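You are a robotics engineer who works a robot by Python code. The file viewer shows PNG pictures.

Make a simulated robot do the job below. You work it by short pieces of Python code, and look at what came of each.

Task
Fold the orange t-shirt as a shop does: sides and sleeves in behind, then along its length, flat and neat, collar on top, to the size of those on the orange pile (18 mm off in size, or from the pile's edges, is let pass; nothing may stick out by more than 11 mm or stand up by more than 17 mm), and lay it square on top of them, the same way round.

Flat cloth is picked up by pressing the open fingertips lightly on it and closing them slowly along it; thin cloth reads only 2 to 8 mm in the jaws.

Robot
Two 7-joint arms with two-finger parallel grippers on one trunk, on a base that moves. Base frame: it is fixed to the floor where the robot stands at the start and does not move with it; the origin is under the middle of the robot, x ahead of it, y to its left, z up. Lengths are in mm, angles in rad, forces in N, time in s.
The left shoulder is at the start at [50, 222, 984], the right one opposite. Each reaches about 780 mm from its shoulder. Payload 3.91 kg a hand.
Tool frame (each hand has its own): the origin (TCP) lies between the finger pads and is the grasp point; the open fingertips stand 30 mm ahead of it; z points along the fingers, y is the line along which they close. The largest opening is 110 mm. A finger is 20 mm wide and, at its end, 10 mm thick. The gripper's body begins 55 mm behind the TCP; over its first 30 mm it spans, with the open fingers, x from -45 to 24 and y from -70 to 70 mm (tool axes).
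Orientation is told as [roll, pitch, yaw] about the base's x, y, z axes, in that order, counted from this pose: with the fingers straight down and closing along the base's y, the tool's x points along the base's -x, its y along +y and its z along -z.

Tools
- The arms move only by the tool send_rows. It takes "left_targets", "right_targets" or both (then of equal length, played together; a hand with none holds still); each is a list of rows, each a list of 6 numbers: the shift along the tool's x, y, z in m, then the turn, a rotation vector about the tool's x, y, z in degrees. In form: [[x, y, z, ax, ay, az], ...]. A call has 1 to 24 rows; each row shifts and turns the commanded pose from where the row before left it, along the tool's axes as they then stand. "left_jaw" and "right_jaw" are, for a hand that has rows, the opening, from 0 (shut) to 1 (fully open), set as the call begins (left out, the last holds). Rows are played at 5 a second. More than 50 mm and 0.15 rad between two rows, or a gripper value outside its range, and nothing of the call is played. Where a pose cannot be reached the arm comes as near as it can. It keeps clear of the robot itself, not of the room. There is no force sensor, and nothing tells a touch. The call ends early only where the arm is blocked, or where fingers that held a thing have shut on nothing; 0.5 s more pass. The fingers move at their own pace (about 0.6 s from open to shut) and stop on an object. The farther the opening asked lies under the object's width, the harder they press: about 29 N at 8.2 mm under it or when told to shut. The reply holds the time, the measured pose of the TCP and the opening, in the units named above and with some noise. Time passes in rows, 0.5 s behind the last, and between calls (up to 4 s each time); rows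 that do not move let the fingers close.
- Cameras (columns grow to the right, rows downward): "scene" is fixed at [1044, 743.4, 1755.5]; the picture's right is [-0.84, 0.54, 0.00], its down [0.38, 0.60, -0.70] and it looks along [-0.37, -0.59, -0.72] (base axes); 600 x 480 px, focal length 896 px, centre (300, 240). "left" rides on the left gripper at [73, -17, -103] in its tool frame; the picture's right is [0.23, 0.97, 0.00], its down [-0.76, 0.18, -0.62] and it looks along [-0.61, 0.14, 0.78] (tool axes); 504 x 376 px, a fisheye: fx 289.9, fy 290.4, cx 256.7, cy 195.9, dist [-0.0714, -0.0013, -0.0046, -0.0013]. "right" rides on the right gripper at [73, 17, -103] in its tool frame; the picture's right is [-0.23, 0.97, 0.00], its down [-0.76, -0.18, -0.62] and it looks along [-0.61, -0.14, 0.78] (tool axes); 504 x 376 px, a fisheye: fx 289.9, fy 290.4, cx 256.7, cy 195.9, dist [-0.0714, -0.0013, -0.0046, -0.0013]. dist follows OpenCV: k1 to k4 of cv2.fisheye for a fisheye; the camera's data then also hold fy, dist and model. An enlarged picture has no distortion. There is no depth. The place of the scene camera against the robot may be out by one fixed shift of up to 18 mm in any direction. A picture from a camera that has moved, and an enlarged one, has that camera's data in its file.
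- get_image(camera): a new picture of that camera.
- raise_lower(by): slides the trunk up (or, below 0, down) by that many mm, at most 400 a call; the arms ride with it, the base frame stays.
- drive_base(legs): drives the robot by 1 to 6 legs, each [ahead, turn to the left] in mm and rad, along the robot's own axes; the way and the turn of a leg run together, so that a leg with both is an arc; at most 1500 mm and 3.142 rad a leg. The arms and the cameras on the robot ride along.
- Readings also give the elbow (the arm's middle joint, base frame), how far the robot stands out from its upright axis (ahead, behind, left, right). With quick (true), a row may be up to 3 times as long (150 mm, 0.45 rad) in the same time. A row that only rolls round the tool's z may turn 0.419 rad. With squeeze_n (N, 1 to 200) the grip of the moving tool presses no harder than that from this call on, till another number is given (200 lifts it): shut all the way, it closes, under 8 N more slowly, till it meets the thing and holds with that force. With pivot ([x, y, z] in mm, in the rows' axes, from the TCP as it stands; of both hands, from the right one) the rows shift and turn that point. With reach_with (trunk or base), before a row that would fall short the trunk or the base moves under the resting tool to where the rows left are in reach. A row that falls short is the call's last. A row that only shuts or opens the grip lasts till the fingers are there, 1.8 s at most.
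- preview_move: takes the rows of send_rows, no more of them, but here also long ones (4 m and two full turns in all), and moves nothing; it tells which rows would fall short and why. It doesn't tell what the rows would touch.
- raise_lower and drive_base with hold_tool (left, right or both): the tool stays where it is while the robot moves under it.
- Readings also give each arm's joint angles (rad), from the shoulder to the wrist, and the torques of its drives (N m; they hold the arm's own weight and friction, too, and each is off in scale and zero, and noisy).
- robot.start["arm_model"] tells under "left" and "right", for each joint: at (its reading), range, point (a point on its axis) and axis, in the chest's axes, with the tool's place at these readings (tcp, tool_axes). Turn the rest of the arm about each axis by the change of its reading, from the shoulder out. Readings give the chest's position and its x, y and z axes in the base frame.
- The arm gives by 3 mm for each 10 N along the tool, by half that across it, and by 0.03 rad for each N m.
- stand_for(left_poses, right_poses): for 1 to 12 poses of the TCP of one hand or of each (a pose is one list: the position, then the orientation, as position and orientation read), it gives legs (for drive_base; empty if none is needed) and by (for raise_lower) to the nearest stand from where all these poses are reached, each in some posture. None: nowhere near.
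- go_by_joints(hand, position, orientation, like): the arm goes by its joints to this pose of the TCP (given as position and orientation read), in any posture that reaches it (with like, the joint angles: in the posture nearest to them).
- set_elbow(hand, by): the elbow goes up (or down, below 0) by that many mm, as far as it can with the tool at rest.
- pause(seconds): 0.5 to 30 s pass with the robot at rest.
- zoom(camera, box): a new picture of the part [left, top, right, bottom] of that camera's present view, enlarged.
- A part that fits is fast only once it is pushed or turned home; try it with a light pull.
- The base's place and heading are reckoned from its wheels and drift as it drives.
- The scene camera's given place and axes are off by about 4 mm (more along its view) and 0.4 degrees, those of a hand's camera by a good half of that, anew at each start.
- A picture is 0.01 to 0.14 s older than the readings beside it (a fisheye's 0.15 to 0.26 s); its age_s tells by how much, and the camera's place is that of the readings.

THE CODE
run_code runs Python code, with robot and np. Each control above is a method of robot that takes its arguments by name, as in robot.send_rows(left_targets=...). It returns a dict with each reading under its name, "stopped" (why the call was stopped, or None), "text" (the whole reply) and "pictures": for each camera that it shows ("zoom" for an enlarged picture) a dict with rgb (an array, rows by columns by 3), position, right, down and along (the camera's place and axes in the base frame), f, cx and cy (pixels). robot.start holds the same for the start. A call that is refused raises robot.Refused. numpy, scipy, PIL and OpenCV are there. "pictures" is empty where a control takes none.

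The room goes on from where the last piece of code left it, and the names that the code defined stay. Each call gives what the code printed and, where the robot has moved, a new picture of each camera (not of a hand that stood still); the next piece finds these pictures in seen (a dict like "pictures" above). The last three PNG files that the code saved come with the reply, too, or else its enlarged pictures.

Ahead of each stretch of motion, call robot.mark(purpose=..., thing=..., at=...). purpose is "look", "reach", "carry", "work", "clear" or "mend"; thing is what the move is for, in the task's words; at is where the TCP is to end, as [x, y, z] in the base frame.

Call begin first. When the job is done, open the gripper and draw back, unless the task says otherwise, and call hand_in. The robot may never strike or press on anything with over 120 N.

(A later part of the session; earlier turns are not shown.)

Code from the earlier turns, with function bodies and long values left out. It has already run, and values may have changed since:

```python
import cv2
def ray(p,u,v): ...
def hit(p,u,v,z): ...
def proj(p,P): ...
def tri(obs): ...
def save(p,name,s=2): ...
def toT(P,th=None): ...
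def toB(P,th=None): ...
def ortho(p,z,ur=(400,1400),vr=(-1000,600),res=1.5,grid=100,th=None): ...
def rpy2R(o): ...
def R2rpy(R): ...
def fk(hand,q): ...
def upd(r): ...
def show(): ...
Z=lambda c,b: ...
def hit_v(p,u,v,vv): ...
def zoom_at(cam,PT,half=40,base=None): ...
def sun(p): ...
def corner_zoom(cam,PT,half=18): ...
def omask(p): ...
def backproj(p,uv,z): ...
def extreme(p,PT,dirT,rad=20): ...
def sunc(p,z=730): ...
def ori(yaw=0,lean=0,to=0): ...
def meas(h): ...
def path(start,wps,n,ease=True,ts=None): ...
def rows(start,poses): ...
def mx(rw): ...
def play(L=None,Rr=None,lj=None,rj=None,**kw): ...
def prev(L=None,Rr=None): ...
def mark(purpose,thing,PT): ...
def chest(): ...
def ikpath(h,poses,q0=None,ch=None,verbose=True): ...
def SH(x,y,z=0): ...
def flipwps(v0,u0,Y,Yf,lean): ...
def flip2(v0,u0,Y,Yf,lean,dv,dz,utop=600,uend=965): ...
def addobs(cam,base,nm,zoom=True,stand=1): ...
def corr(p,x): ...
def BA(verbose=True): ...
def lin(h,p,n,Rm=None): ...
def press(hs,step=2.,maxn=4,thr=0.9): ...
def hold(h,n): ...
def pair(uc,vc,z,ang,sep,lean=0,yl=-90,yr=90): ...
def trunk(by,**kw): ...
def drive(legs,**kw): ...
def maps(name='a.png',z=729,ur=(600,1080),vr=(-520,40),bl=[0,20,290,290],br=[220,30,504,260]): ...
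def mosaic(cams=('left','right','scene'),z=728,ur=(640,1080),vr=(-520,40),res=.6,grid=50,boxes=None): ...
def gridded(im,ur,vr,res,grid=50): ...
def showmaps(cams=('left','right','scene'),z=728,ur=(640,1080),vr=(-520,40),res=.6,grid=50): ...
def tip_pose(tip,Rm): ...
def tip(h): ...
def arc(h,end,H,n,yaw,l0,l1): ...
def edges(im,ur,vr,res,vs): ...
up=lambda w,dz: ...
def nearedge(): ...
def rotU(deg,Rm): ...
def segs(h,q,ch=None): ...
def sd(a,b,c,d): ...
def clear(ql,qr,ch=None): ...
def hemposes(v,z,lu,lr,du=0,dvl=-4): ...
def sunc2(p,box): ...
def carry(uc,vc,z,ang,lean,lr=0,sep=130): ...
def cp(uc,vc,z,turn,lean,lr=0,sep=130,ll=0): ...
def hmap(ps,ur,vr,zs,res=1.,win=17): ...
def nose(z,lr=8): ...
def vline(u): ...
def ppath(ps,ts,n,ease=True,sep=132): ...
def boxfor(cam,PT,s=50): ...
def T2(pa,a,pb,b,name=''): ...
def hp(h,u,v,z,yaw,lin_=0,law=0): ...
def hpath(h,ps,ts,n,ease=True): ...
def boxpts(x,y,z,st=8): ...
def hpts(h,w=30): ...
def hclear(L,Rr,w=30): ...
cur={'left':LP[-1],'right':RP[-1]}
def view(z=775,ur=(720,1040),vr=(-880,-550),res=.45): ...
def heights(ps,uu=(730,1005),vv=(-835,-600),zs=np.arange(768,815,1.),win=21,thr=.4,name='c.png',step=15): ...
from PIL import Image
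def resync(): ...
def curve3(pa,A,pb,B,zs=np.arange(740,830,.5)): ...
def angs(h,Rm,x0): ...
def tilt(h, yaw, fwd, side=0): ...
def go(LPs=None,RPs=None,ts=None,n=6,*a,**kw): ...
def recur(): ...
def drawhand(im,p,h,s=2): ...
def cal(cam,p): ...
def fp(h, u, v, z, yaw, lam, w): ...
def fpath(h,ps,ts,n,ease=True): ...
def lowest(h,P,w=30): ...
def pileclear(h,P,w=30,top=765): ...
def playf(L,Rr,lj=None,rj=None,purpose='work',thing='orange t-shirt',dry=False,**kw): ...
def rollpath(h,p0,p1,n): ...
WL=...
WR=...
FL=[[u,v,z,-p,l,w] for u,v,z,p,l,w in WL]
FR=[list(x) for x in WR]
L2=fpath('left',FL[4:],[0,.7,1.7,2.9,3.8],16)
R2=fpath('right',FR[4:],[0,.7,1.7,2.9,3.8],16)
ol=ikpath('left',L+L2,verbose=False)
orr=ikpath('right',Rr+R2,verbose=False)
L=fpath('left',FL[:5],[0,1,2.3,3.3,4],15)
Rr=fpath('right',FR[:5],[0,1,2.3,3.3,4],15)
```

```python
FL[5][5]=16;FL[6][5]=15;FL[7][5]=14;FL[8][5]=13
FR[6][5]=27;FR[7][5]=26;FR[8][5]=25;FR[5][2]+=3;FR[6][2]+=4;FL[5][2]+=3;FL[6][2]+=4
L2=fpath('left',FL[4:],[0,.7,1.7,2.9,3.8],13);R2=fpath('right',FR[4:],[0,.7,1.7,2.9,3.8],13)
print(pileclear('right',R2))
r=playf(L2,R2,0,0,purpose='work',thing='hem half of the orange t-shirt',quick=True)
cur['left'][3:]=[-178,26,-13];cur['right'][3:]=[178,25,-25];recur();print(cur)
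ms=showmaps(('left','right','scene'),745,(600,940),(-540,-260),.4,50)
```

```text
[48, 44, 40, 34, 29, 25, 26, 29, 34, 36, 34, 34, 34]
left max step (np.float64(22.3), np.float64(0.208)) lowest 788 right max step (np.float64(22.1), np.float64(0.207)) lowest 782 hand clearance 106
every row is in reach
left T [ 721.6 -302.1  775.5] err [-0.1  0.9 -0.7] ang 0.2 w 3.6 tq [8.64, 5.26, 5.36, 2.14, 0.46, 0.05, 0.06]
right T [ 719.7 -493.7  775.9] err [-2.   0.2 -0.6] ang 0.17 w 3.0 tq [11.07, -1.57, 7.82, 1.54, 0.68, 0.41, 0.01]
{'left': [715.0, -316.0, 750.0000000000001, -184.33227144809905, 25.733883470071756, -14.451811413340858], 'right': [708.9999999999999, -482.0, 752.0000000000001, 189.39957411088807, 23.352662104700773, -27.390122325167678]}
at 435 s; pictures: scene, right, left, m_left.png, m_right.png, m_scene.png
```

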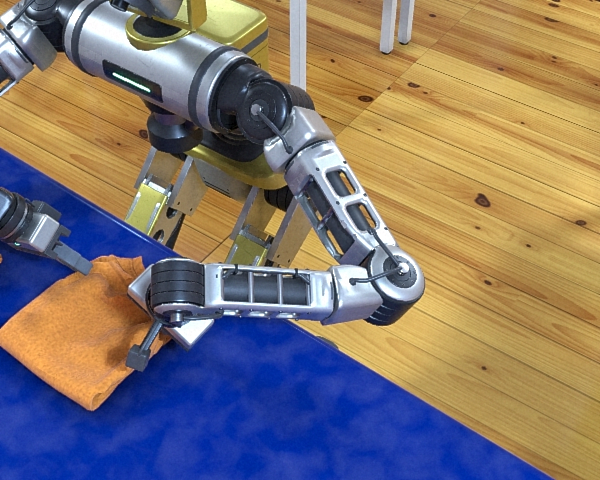

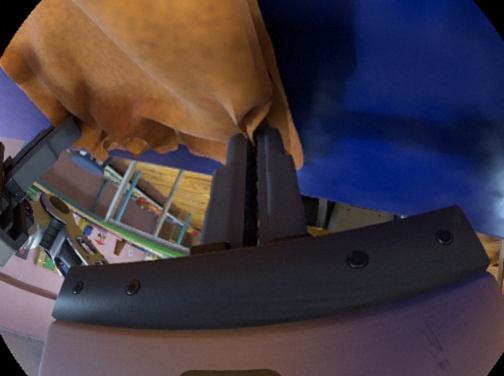

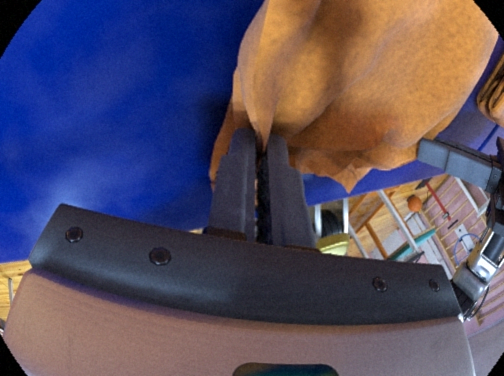

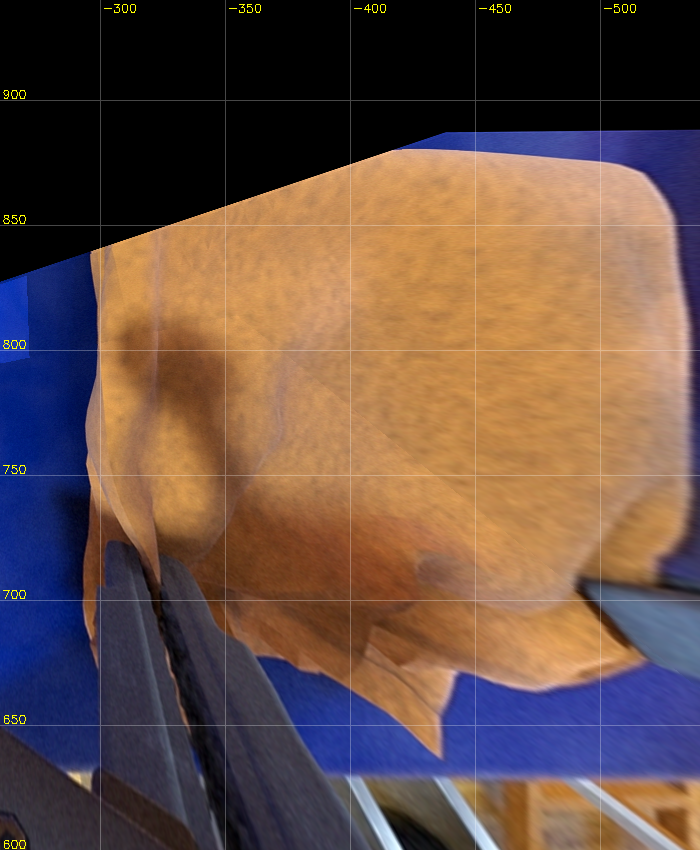

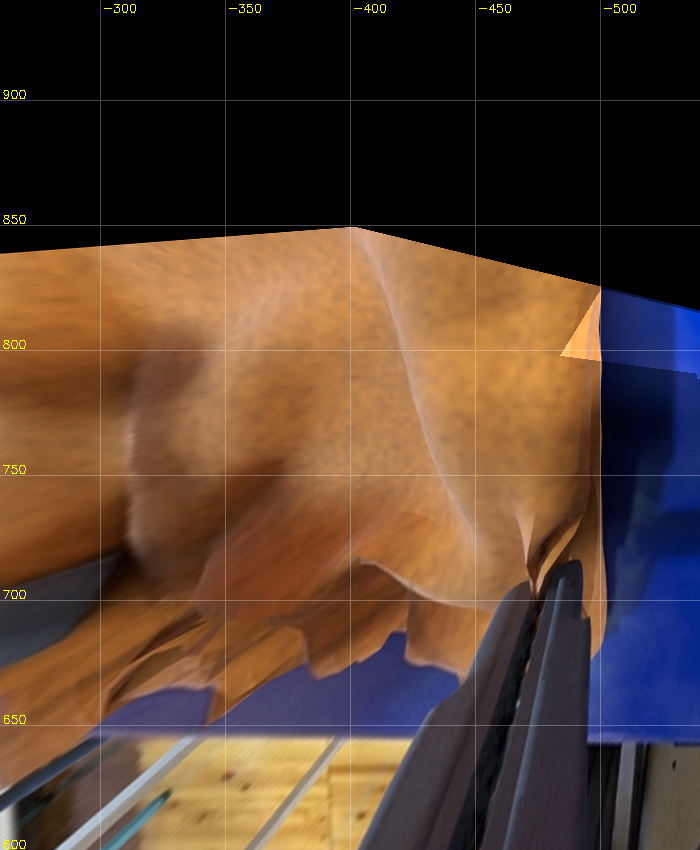

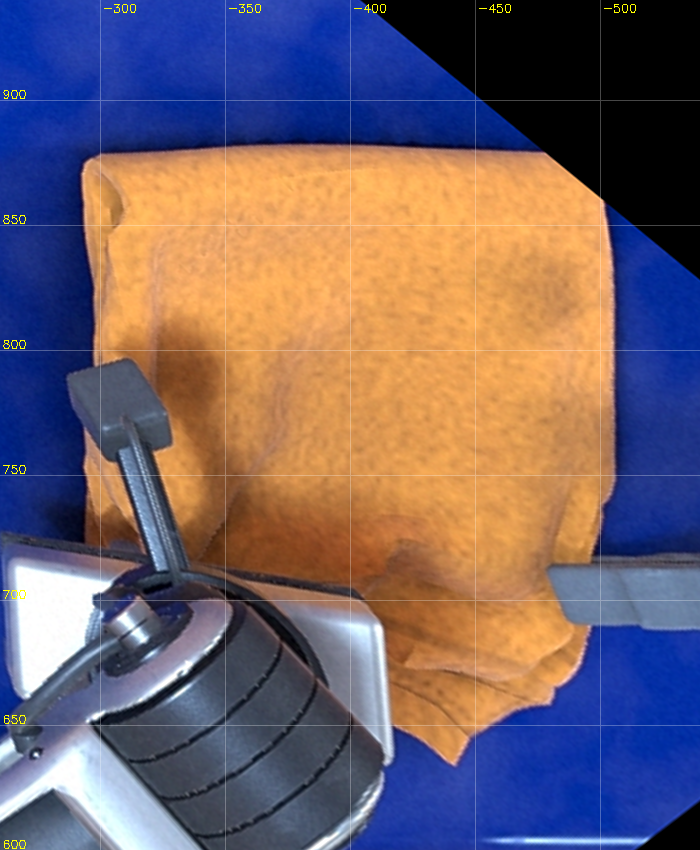

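```python
cl,cr=cur['left'],cur['right']
r=go([[712,-312,746]+cl[3:]],[[706,-485,747]+cr[3:]],None,3,lj=0,rj=0,purpose='work',thing='hem half of the orange t-shirt')
r=go([[712,-311,746]+cl[3:],[712,-290,752]+cl[3:],[700,-288,785,-182,20,-6],[680,-305,800,-180,14,0]],[[706,-486,747]+cr[3:],[706,-507,753]+cr[3:],[696,-510,787,184,19,-12],[678,-494,800,180,14,0]],[0,1,2.5,4.5,6.5],10,lj=15,rj=15,purpose='clear',thing='hem half of the orange t-shirt')
ms=showmaps(('left','right','scene'),745,(600,940),(-540,-260),.4,50)
```

```text
left max step (np.float64(2.8), np.float64(0.0)) right max step (np.float64(2.8), np.float64(0.0)) hand clearance 108
every row is in reach
left T [ 718.5 -298.2  772.2] err [-0.2  0.8  0. ] ang 0.12 w 3.6 tq [7.84, 4.84, 4.96, 2.12, 0.39, 0.09, -0.03]
right T [ 716.9 -496.7  771. ] err [-1.8  0.2 -0.5] ang 0.32 w 3.0 tq [10.23, -0.58, 7.64, 1.71, 0.61, 0.35, -0.01]
left max step (np.float64(20.0), np.float64(0.094)) right max step (np.float64(21.6), np.float64(0.144)) hand clearance 94
every row is in reach
left T [ 679.2 -296.7  829. ] err [-0.8  1.1 -0.1] ang 0.11 w 14.9 tq [6.02, 4.79, 4.88, -0.15, 0.22, 0.29, 0.05]
right T [ 676.8 -501.   828.9] err [-1.2  0.3 -0.2] ang 0.15 w 15.2 tq [8.98, -0.27, 7.75, -0.77, -0.07, 0.39, -0.06]
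at 439 s; pictures: scene, right, left, m_left.png, m_right.png, m_scene.png
```

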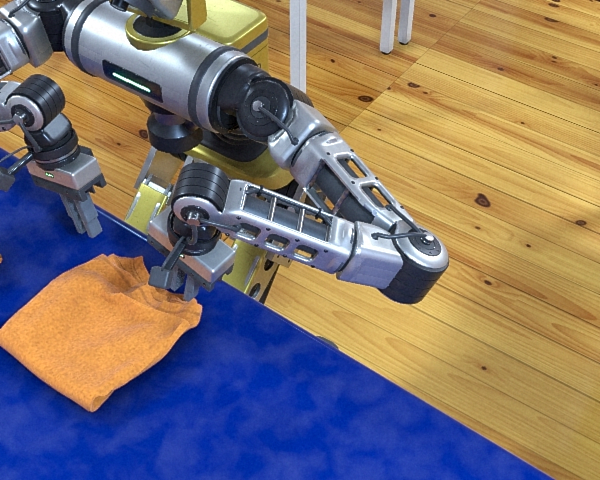

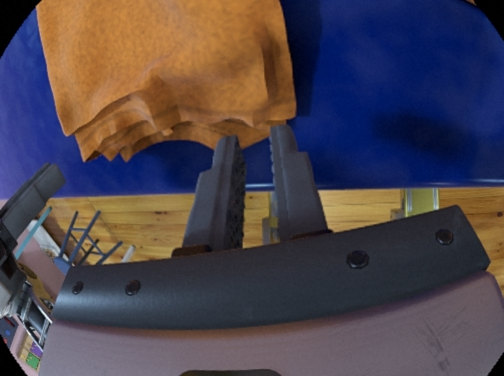

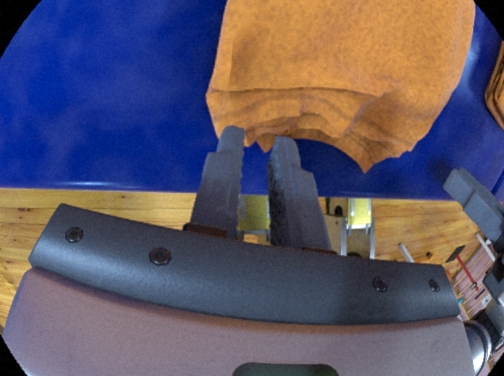

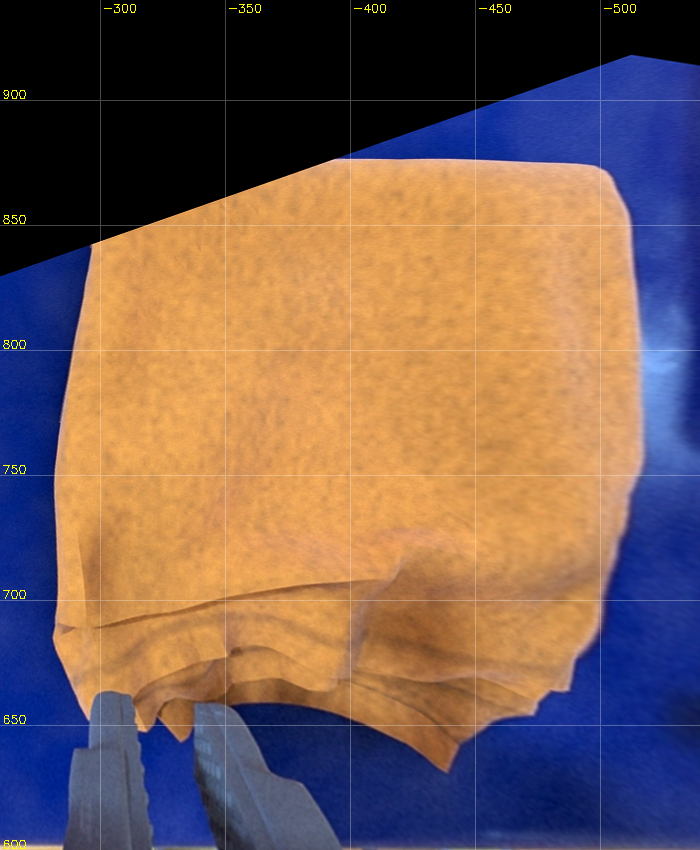

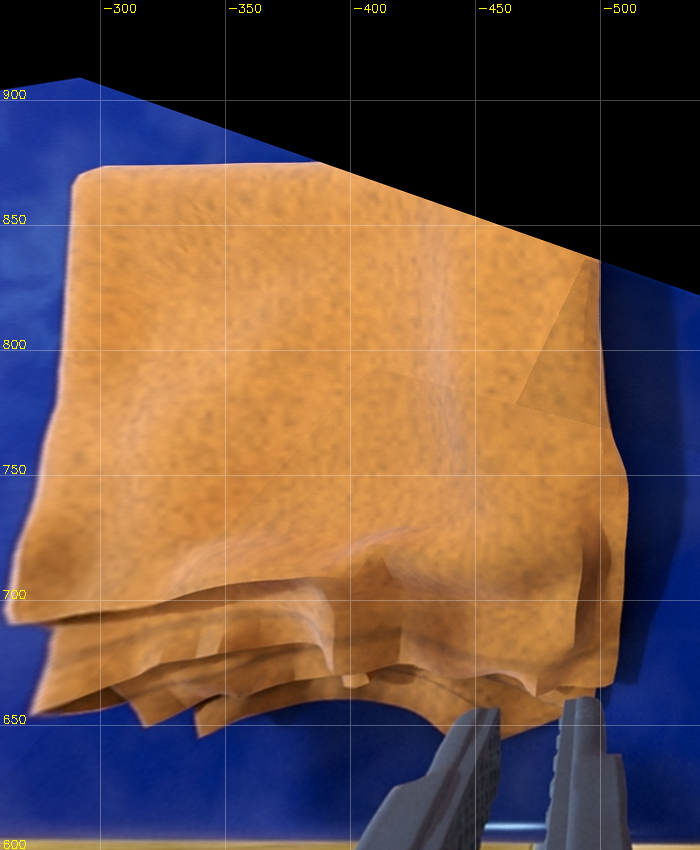

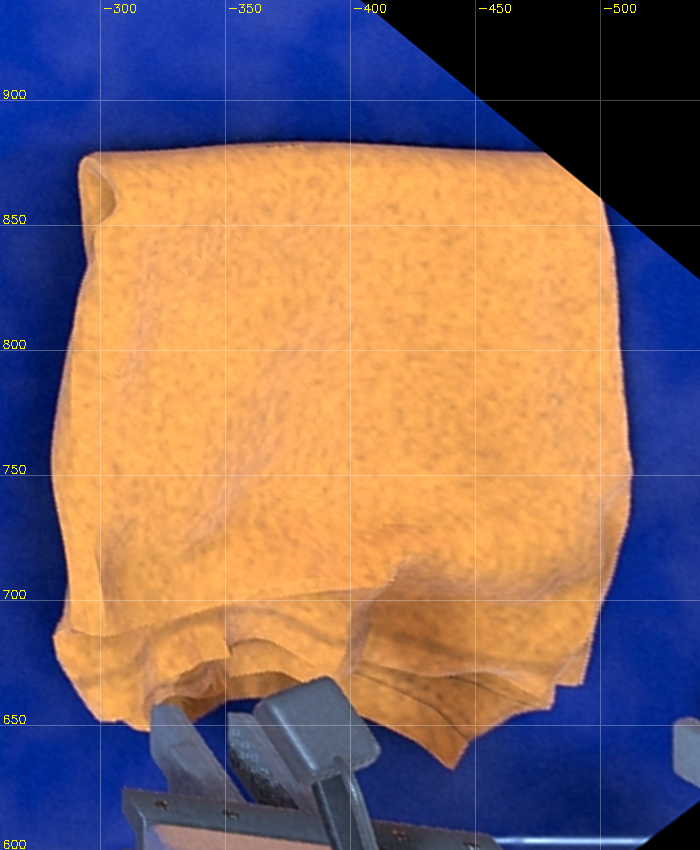

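```python
pl=cal('left',Z('left',[190,0,490,200]));pr=cal('right',Z('right',[20,0,320,200]));psn=cal('scene',Z('scene',[0,240,220,420]))
def hts(ps,uu,vv,zs,step=15,thr=.4,win=21):
    hm,cs=hmap(ps,uu,vv,zs,1.,win);vs=list(range(vv[1]-10,vv[0],-step));print('   ',' '.join('%5d'%v for v in vs))
    for u in range(uu[1]-10,uu[0],-step):
        i=int(uu[1]-u);print(u,' '.join('%5d'%(int(hm[i,int(vv[1]-v)]) if cs[i,int(vv[1]-v)]>thr else 0) for v in vs))
    return hm,cs
hm,cs=hts([pl,pr],(640,880),(-520,-275),np.arange(726,785,1.))
save(cal('left',Z('left',[195,60,445,185])),'zl.png');save(cal('right',Z('right',[50,60,310,180])),'zr.png');save(psn,'s.png')
```

```text
-285  -300  -315  -330  -345  -360  -375  -390  -405  -420  -435  -450  -465  -480  -495  -510
870     0     0     0   766   767   767   769   769   770   771   770     0     0     0     0     0
855   752   762   772   780   783   775   765   757     0     0     0     0   782   773   764     0
840   751     0   784     0   783   774   776   777   777     0     0     0     0     0     0   768
825   750   750     0   746   746   746   746   744   744   745     0   779     0     0   754   754
810   749   749     0   746   745   746   746   744   742   743   746   761   760   759   754   754
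795   748   748   748   747   747   746   745   741   740     0     0   761   761   759   755   765
780   747   749   749   749   749     0   743   740   739   740     0     0   761   759   754   763
765   748   750   751   751   750     0     0   740   739   740     0     0   761   760   753   752
750   749   762   752   752   751     0   739   739   739   740   744     0   759   760     0     0
735   751   752   751   751   751     0     0   739   739   751   746   753     0     0   745   745
720   755   752   751   750   751   760   761   761   755   753   782   755   758     0   752   743
705   756   759   759   755   755   758   759   759   767   767   748     0   755   751   751   741
690     0   759   758   754   747   746     0     0   748   739   740     0     0   750   751   740
675     0   754   754   753     0   738   735     0     0     0   740     0   735     0   734     0
660   755   755     0     0     0     0   782     0     0   731     0   774   733     0   734   734
645   731   731   744   738   740   782   734   745     0   726     0     0   731   731   739   733
at 439 s; pictures: zl.png, zr.png, s.png
```

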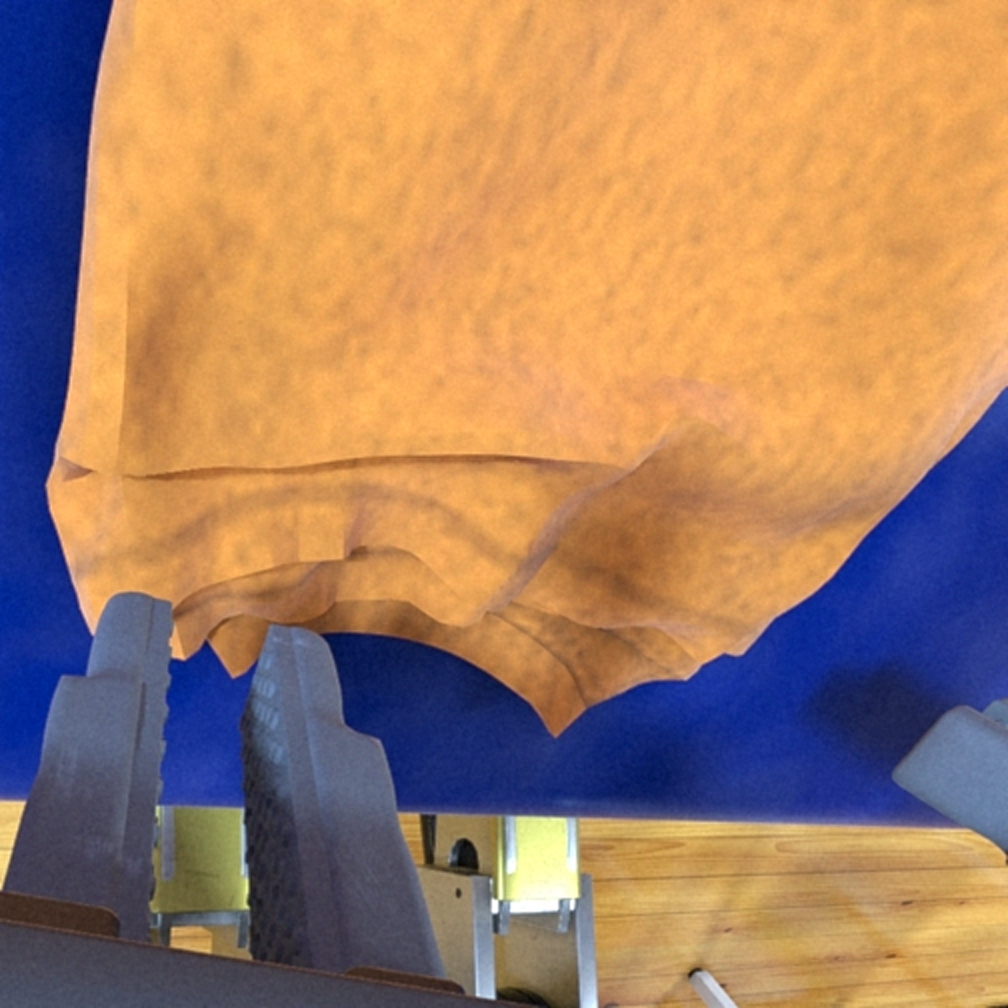

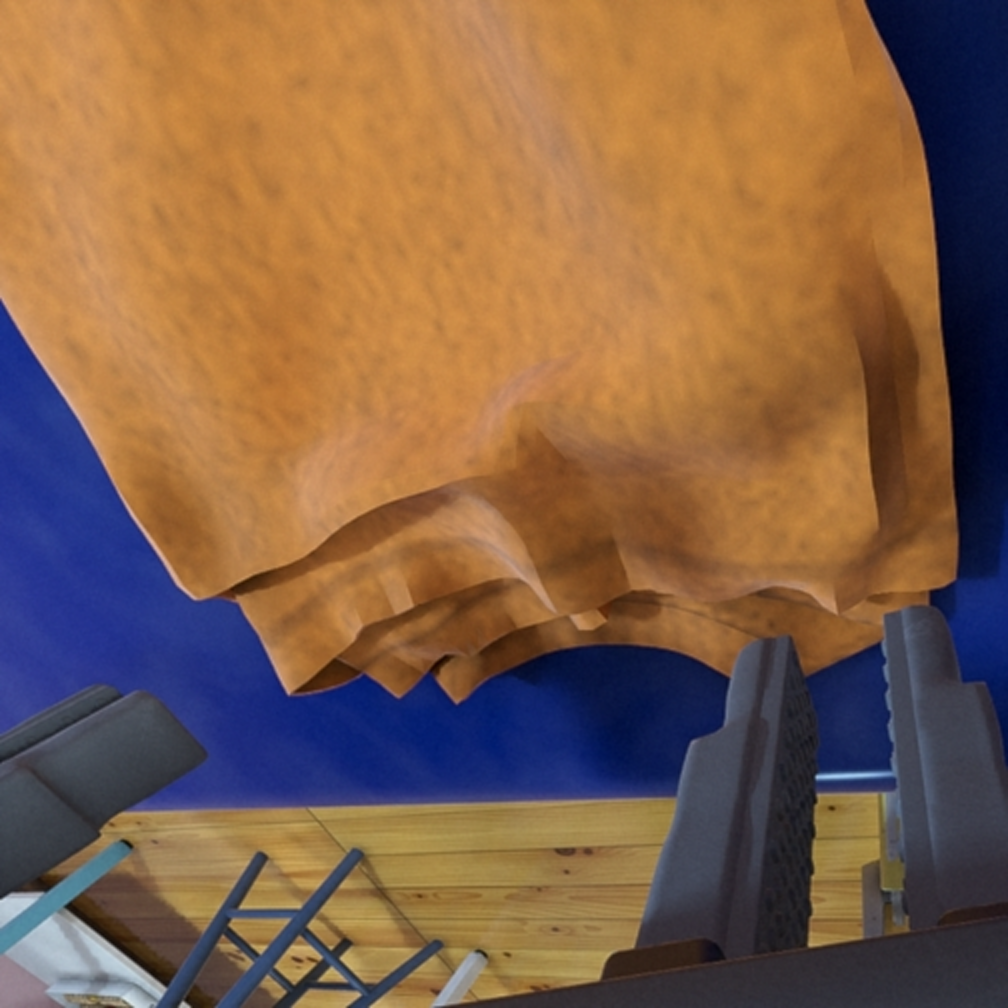

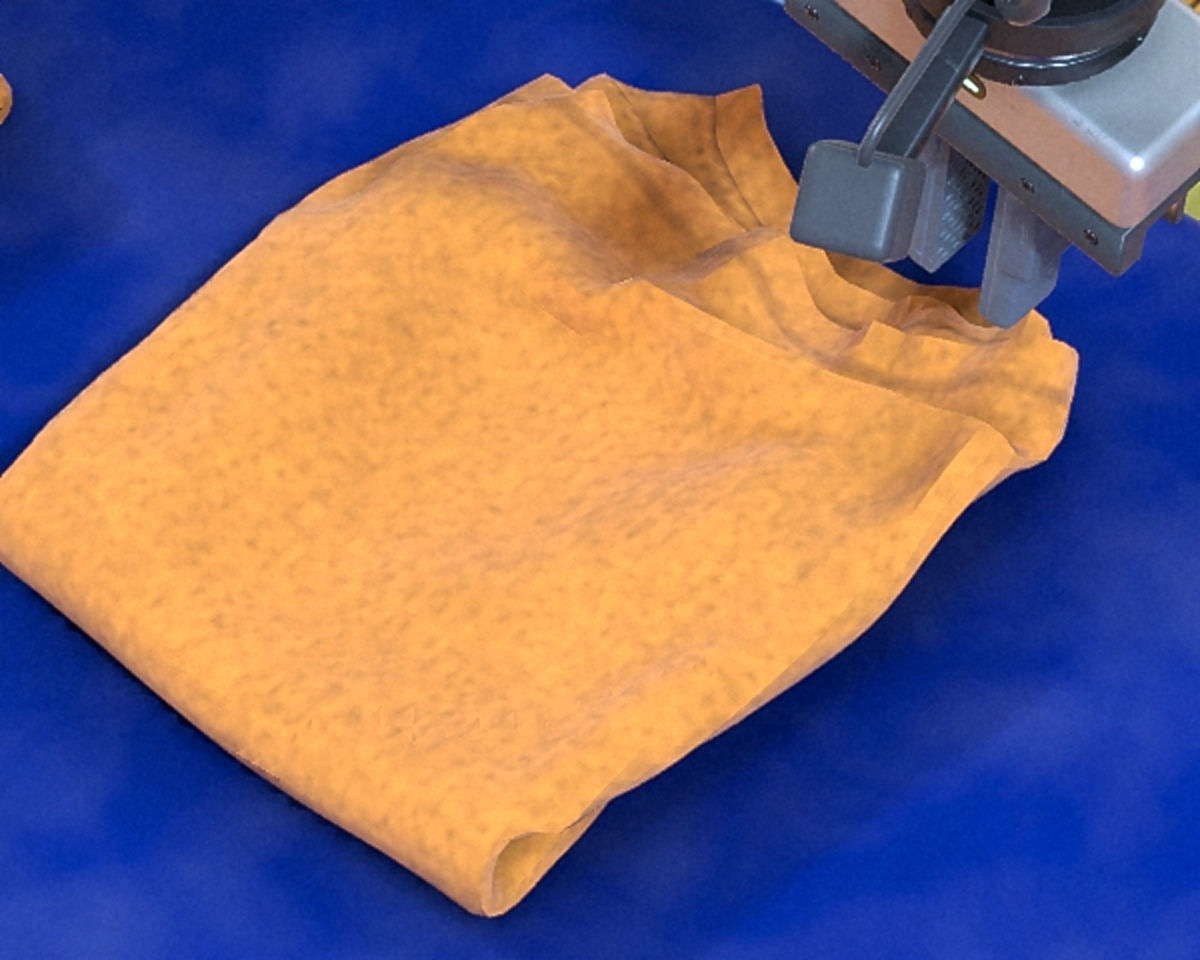

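```python
r=go([[690,-298,772,-180,7,0],[690,-300,741.5,-180,5,0]],[[686,-495,770,180,7,0],[686,-494,738.5,180,5,0]],[0,1,2.2],6,lj=48,rj=40,purpose='mend',thing='hem half of the orange t-shirt')
save(cal('left',Z('left',[140,0,390,240])),'zl.png');save(cal('right',Z('right',[120,0,370,240])),'zr.png')
save(Z('scene',[0,220,240,420]),'s.png')
```

```text
left max step (np.float64(12.9), np.float64(0.053)) right max step (np.float64(13.6), np.float64(0.053)) hand clearance 70
every row is in reach
left T [ 689.7 -296.5  771.3] err [-0.3  0.9 -0.1] ang 0.05 w 47.9 tq [6.42, 4.24, 4.97, 1.14, 0.17, 0.15, 0.0]
right T [ 684.2 -496.4  768.1] err [-1.8  0.2 -0.3] ang 0.28 w 40.3 tq [9.09, -1.09, 7.55, 0.13, -0.22, 0.16, -0.04]
at 441 s; pictures: scene, right, left, zl.png, zr.png, s.png
```

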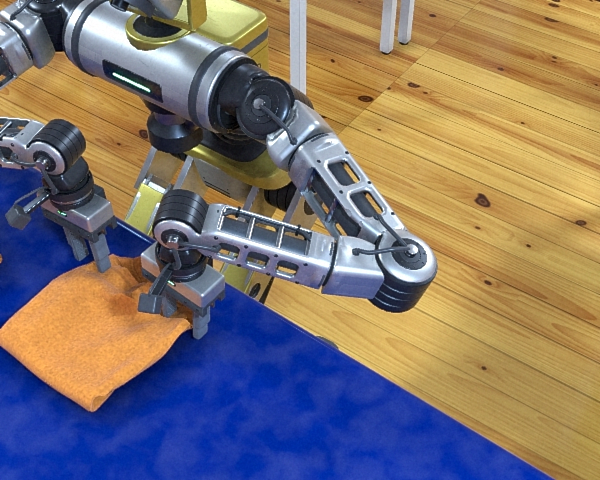

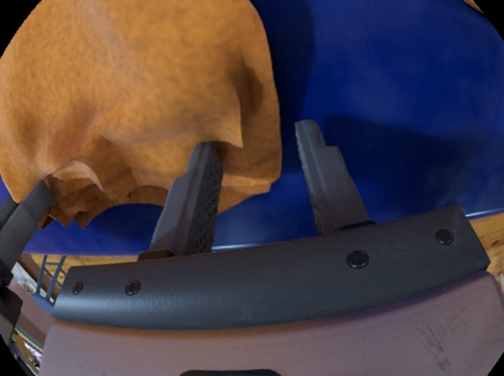

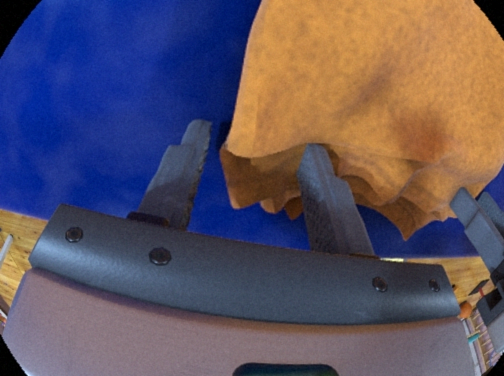

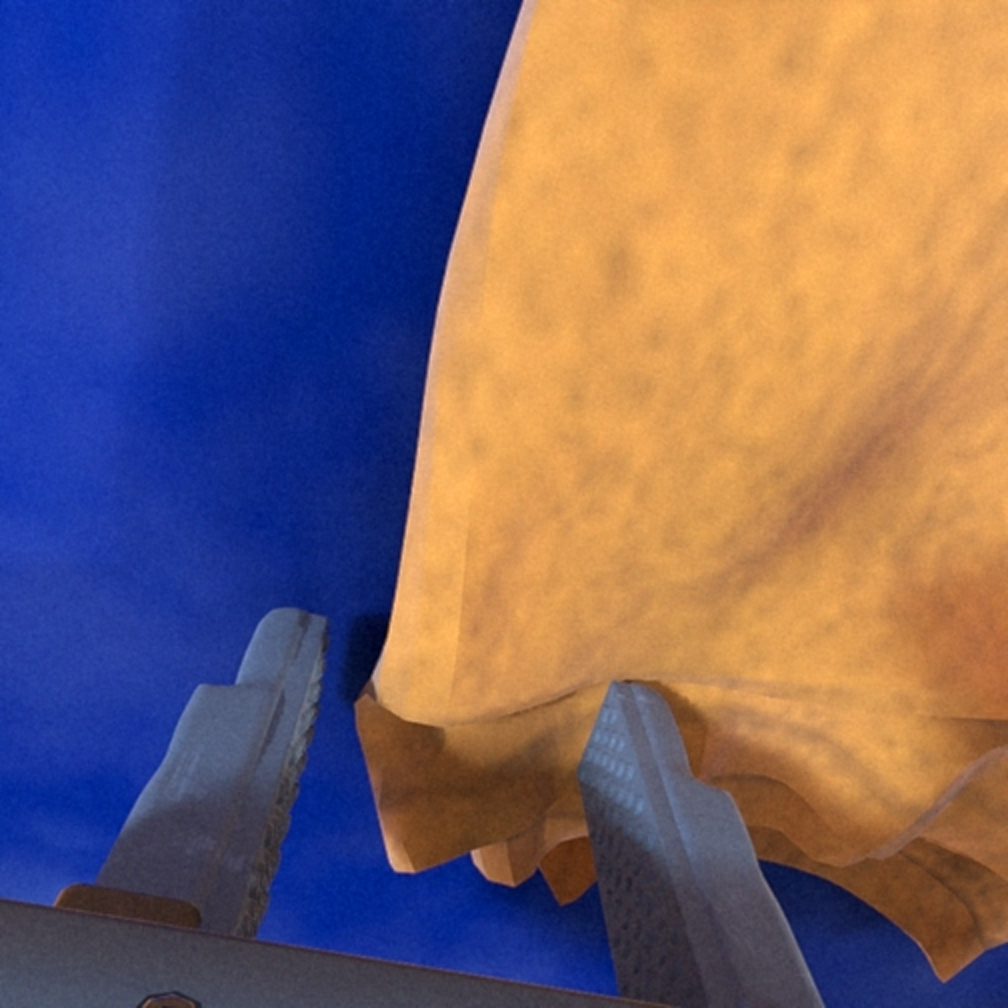

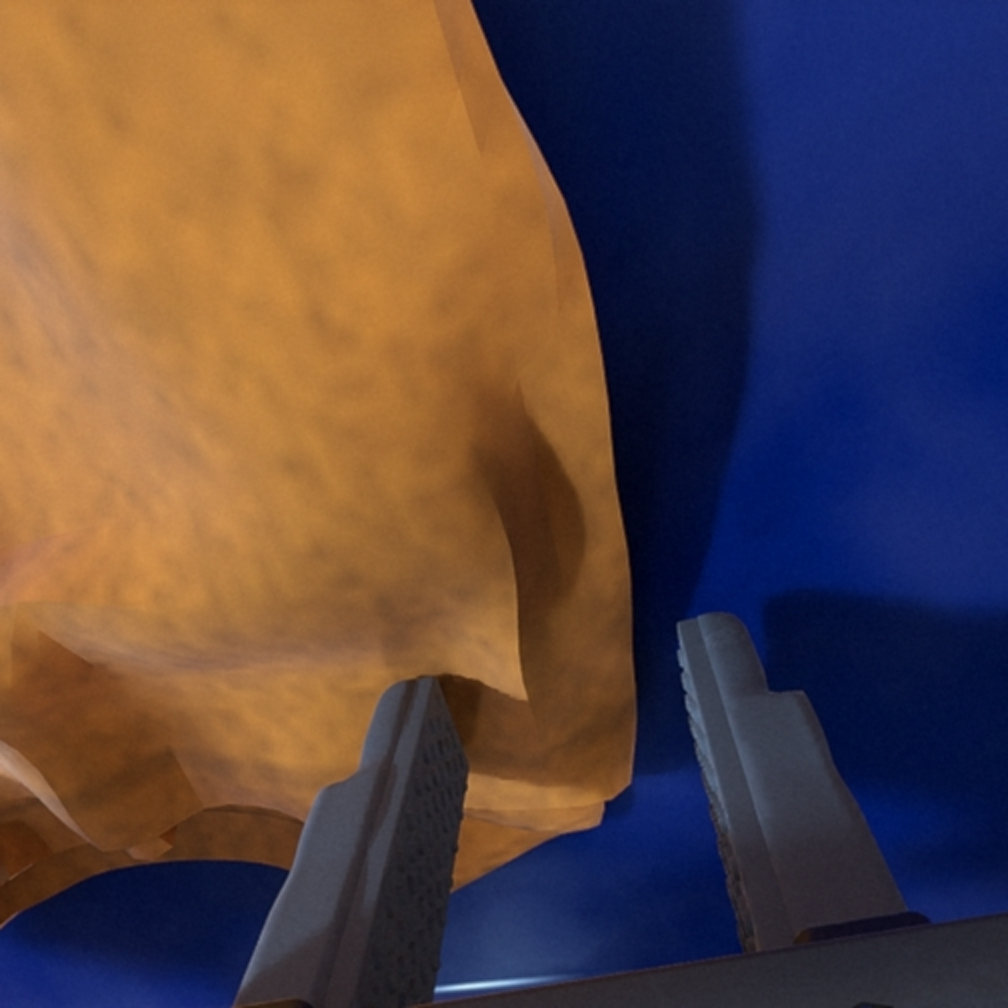

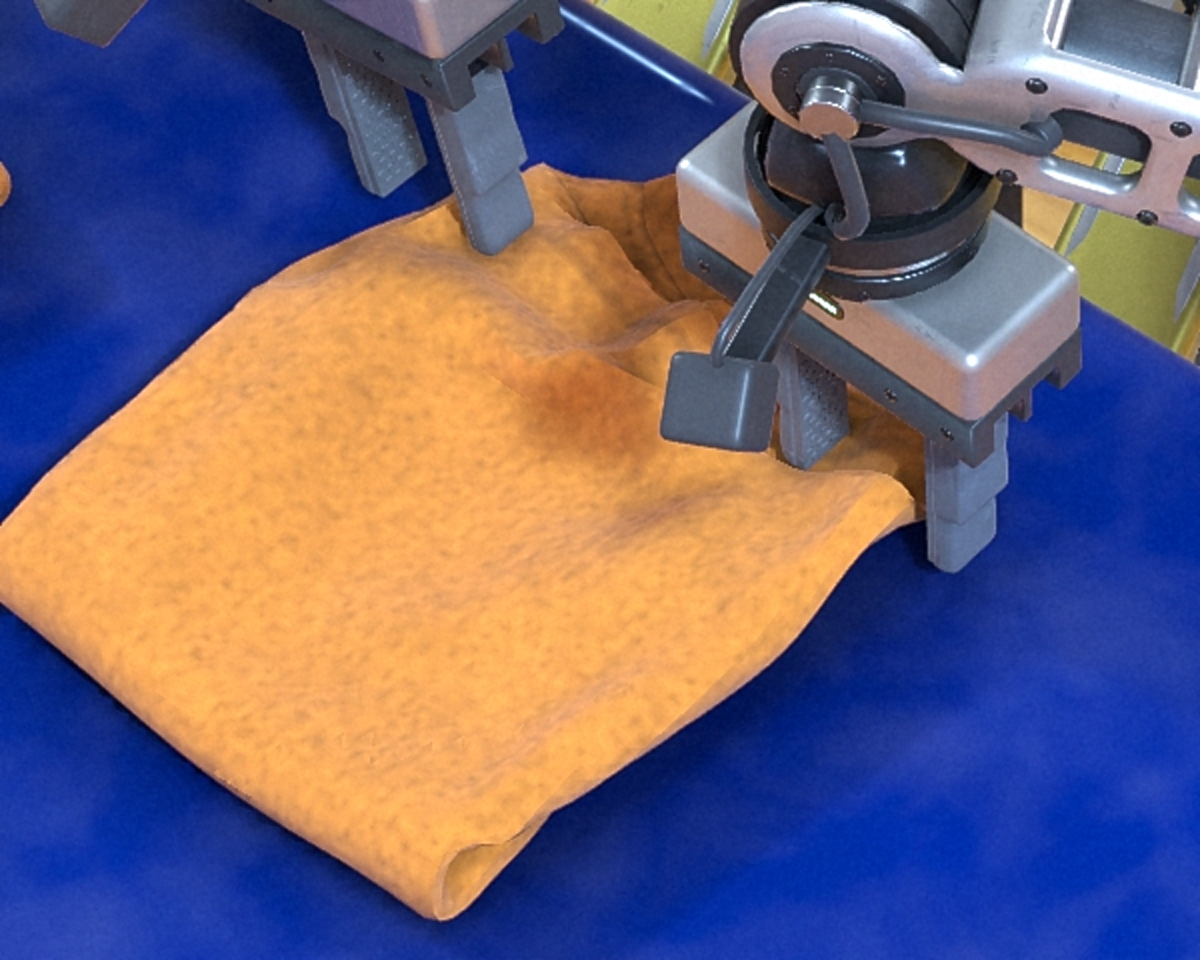

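```python
def stepclose(Ls,Rs,thing,sq=7):
    for a,b in zip(Ls,Rs):
        L=hpath('left',[cur['left'],a[1]],[0,1],2,False) if a else None
        Rr=hpath('right',[cur['right'],b[1]],[0,1],2,False) if b else None
        mark('mend',thing,(L or Rr)[-1][0])
        r=play(L,Rr,a[0] if a else None,b[0] if b else None,squeeze_n=sq)
        if a:cur['left']=list(a[1])
        if b:cur['right']=list(b[1])
        if r['stopped']: break
    return r
Ls=[(48,[690,-307,741.5,-180,5,0]),(33,[690,-314.5,741.5,-180,5,0]),(18,[690,-322,741.5,-180,5,0]),(0,[690,-322,741.5,-180,5,0])]
Rs=[(40,[686,-488,736.5,180,5,0]),(28,[686,-482,736.5,180,5,0]),(16,[686,-475,737,180,5,0]),(0,[686,-475,737,180,5,0])]
r=stepclose(Ls,Rs,'hem half of the orange t-shirt')
save(cal('left',Z('left',[140,0,390,240])),'zl.png');save(cal('right',Z('right',[120,0,370,240])),'zr.png')
save(Z('scene',[0,220,240,420]),'s.png')
```

```text
left T [ 689.  -303.7  771.3] err [-1.   0.7 -0.1] ang 0.17 w 47.9 tq [7.95, 3.76, 4.88, 1.07, 0.0, 0.05, 0.0]
right T [ 684.6 -490.3  766.2] err [-1.4  0.3 -0.2] ang 0.25 w 40.3 tq [9.24, -1.24, 7.83, 0.42, -0.12, 0.1, -0.03]
left T [ 689.5 -310.9  771.3] err [-0.5  1.  -0.1] ang 0.17 w 32.7 tq [7.71, 2.95, 5.04, 0.97, 0.11, 0.05, -0.01]
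right T [ 684.7 -484.3  766.1] err [-1.3  0.4 -0.3] ang 0.05 w 28.1 tq [9.4, -0.75, 8.13, 0.56, -0.21, 0.18, 0.05]
left T [ 689.1 -318.7  771.5] err [-0.9  0.6  0.1] ang 0.21 w 20.8 tq [6.97, 3.9, 4.27, 0.7, 0.02, 0.22, -0.04]
right T [ 684.5 -477.   766.1] err [-1.5  0.6 -0.8] ang 0.05 w 16.2 tq [9.85, -1.31, 8.31, 0.41, -0.09, 0.12, 0.03]
left T [ 689.1 -318.9  771.3] err [-0.9  0.5 -0.1] ang 0.21 w 5.6 tq [7.65, 3.1, 4.77, 0.97, 0.09, 0.05, 0.01]
right T [ 684.2 -477.   766.7] err [-1.8  0.6 -0.2] ang 0.05 w 4.0 tq [9.58, -0.77, 7.83, 0.0, -0.07, 0.08, -0.06]
at 445 s; pictures: scene, right, left, zl.png, zr.png, s.png
```

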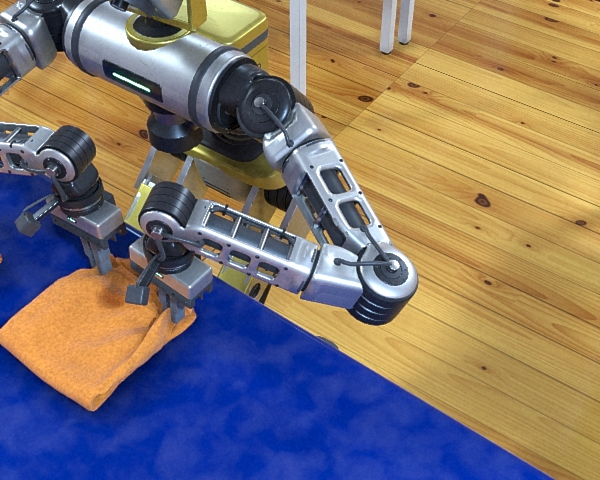

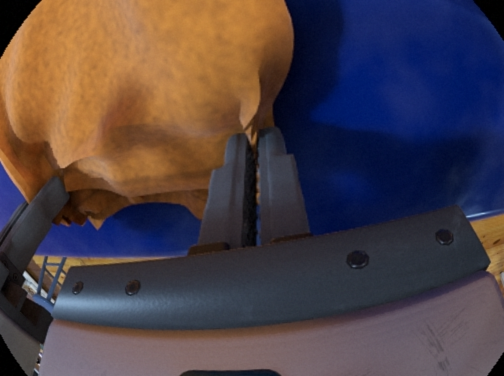

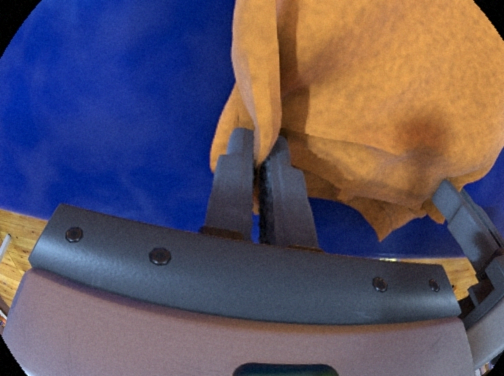

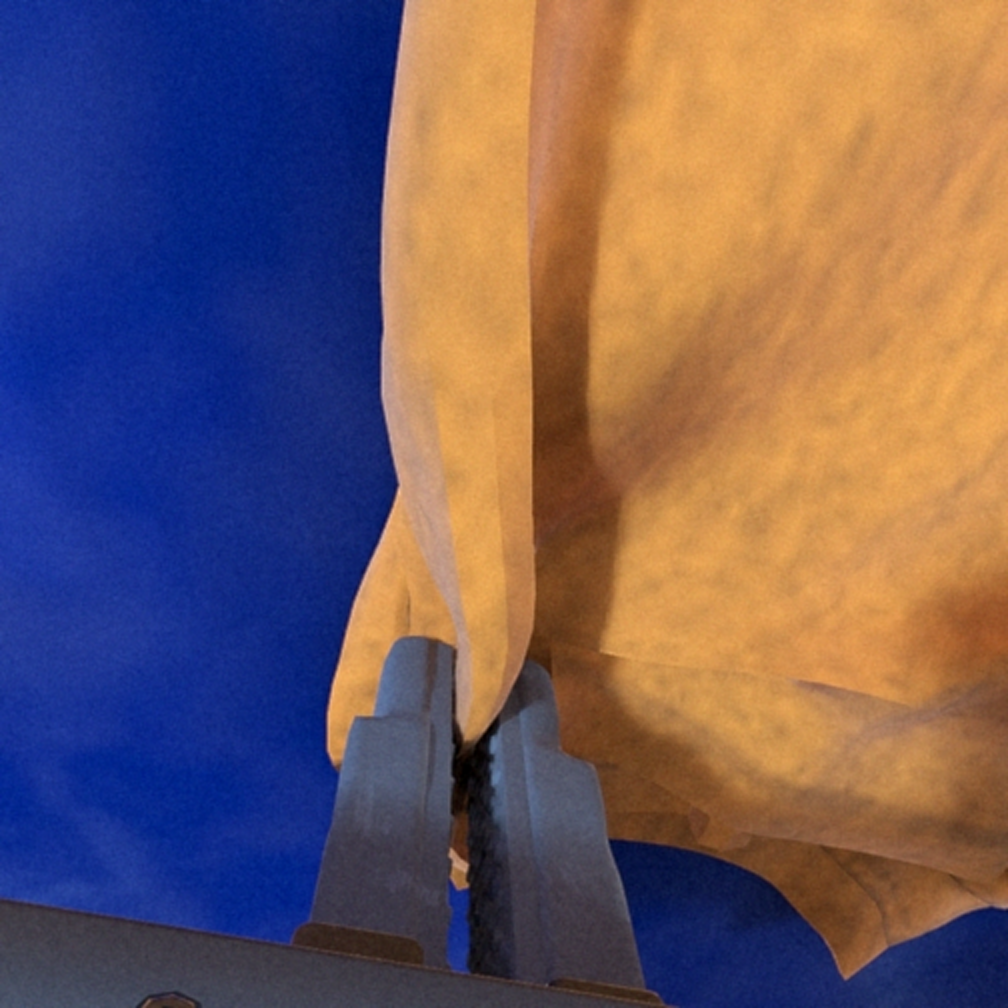

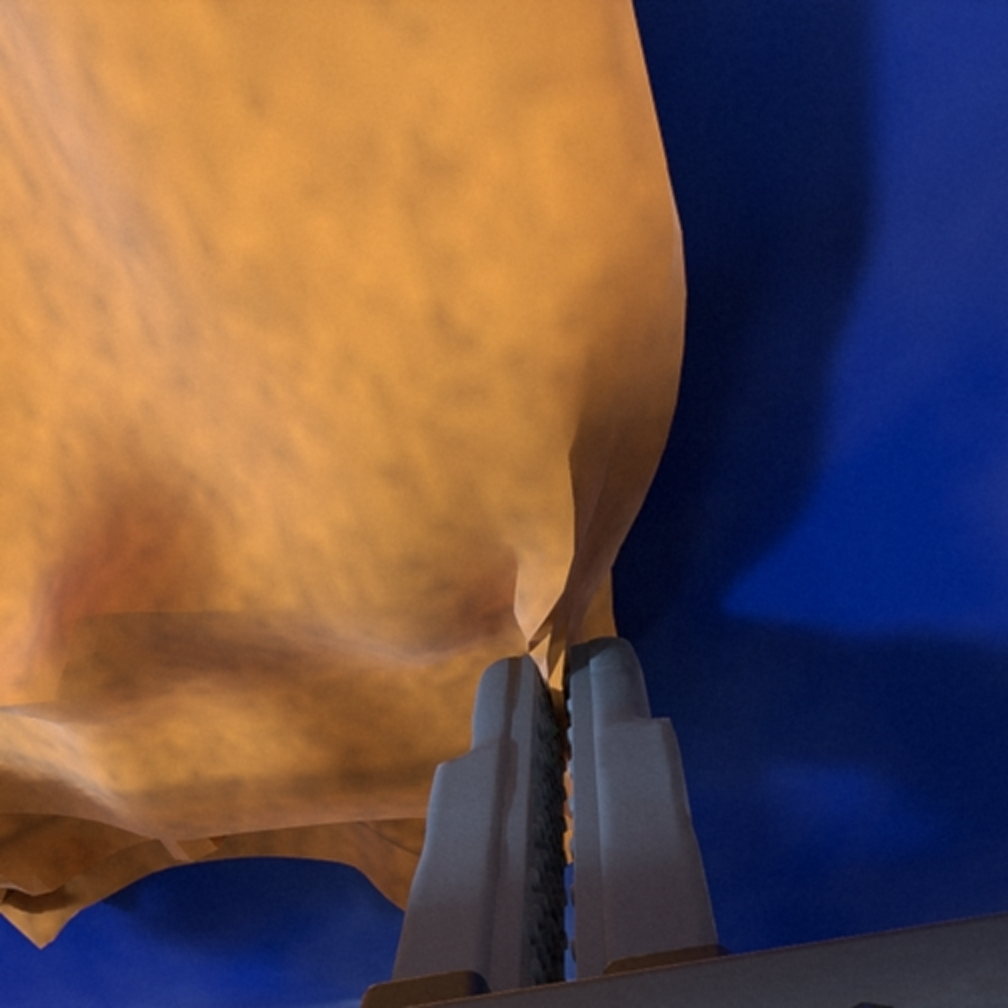

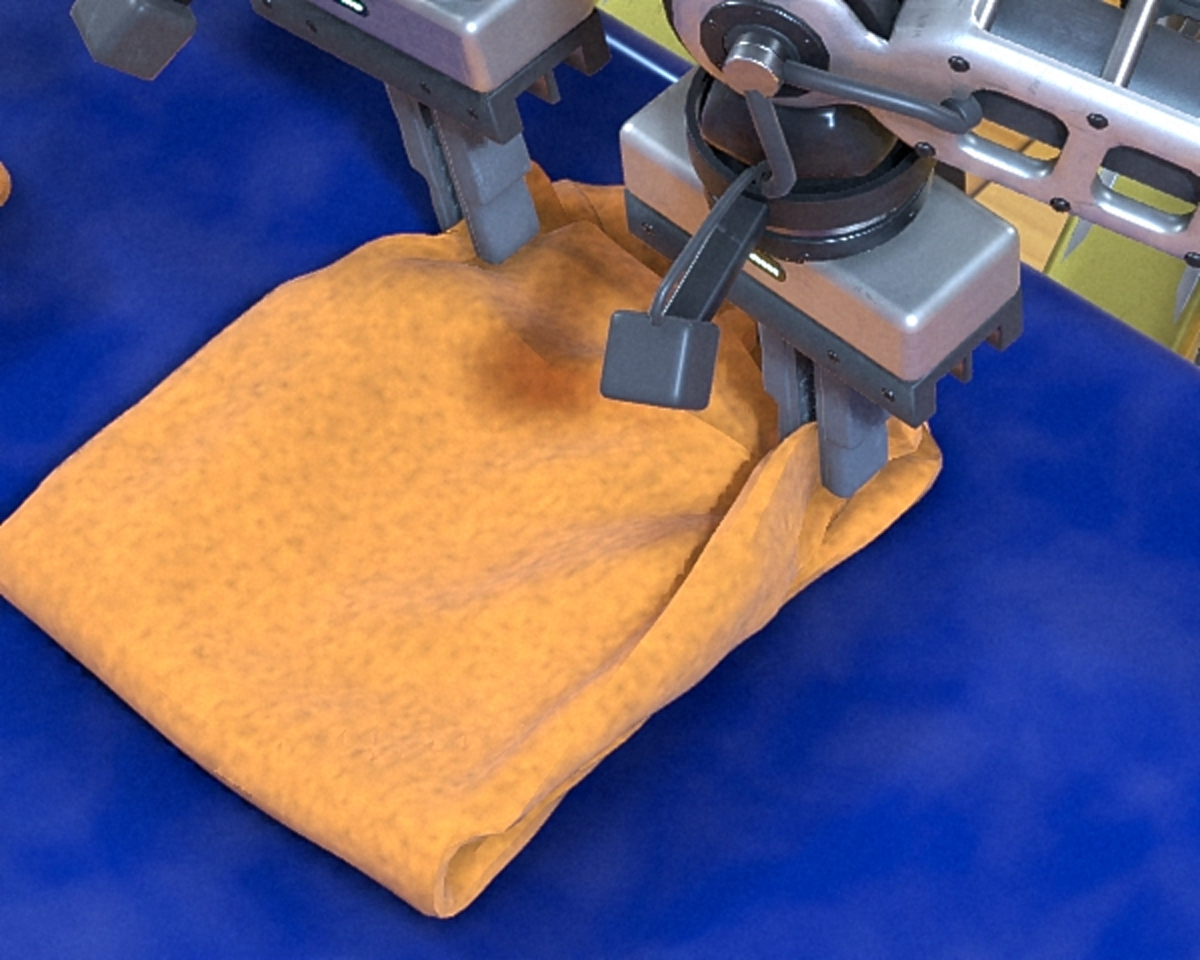

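```python
zl=cal('left',Z('left',[215,95,315,195]));zr=cal('right',Z('right',[205,95,305,195]))
for h,p,n in(('left',zl,'zl.png'),('right',zr,'zr.png')):
    im=cv2.resize(p['rgb'],None,fx=2,fy=2,interpolation=cv2.INTER_CUBIC).copy();P,Rm=meas(h)
    for d in range(0,41,5):
        q=proj(p,toB(np.array([P+Rm@np.array([10,0,30-d])])))[0]*2
        cv2.circle(im,(int(q[0]),int(q[1])),3,(0,255,0),-1);cv2.putText(im,str(d),(int(q[0])+70,int(q[1])+5),0,.6,(0,255,0),1)
    Image.fromarray(im).save(n)
view(748,(630,860),(-540,-260),.4)
```

```text
at 445 s; pictures: zl.png, zr.png, c.png
```

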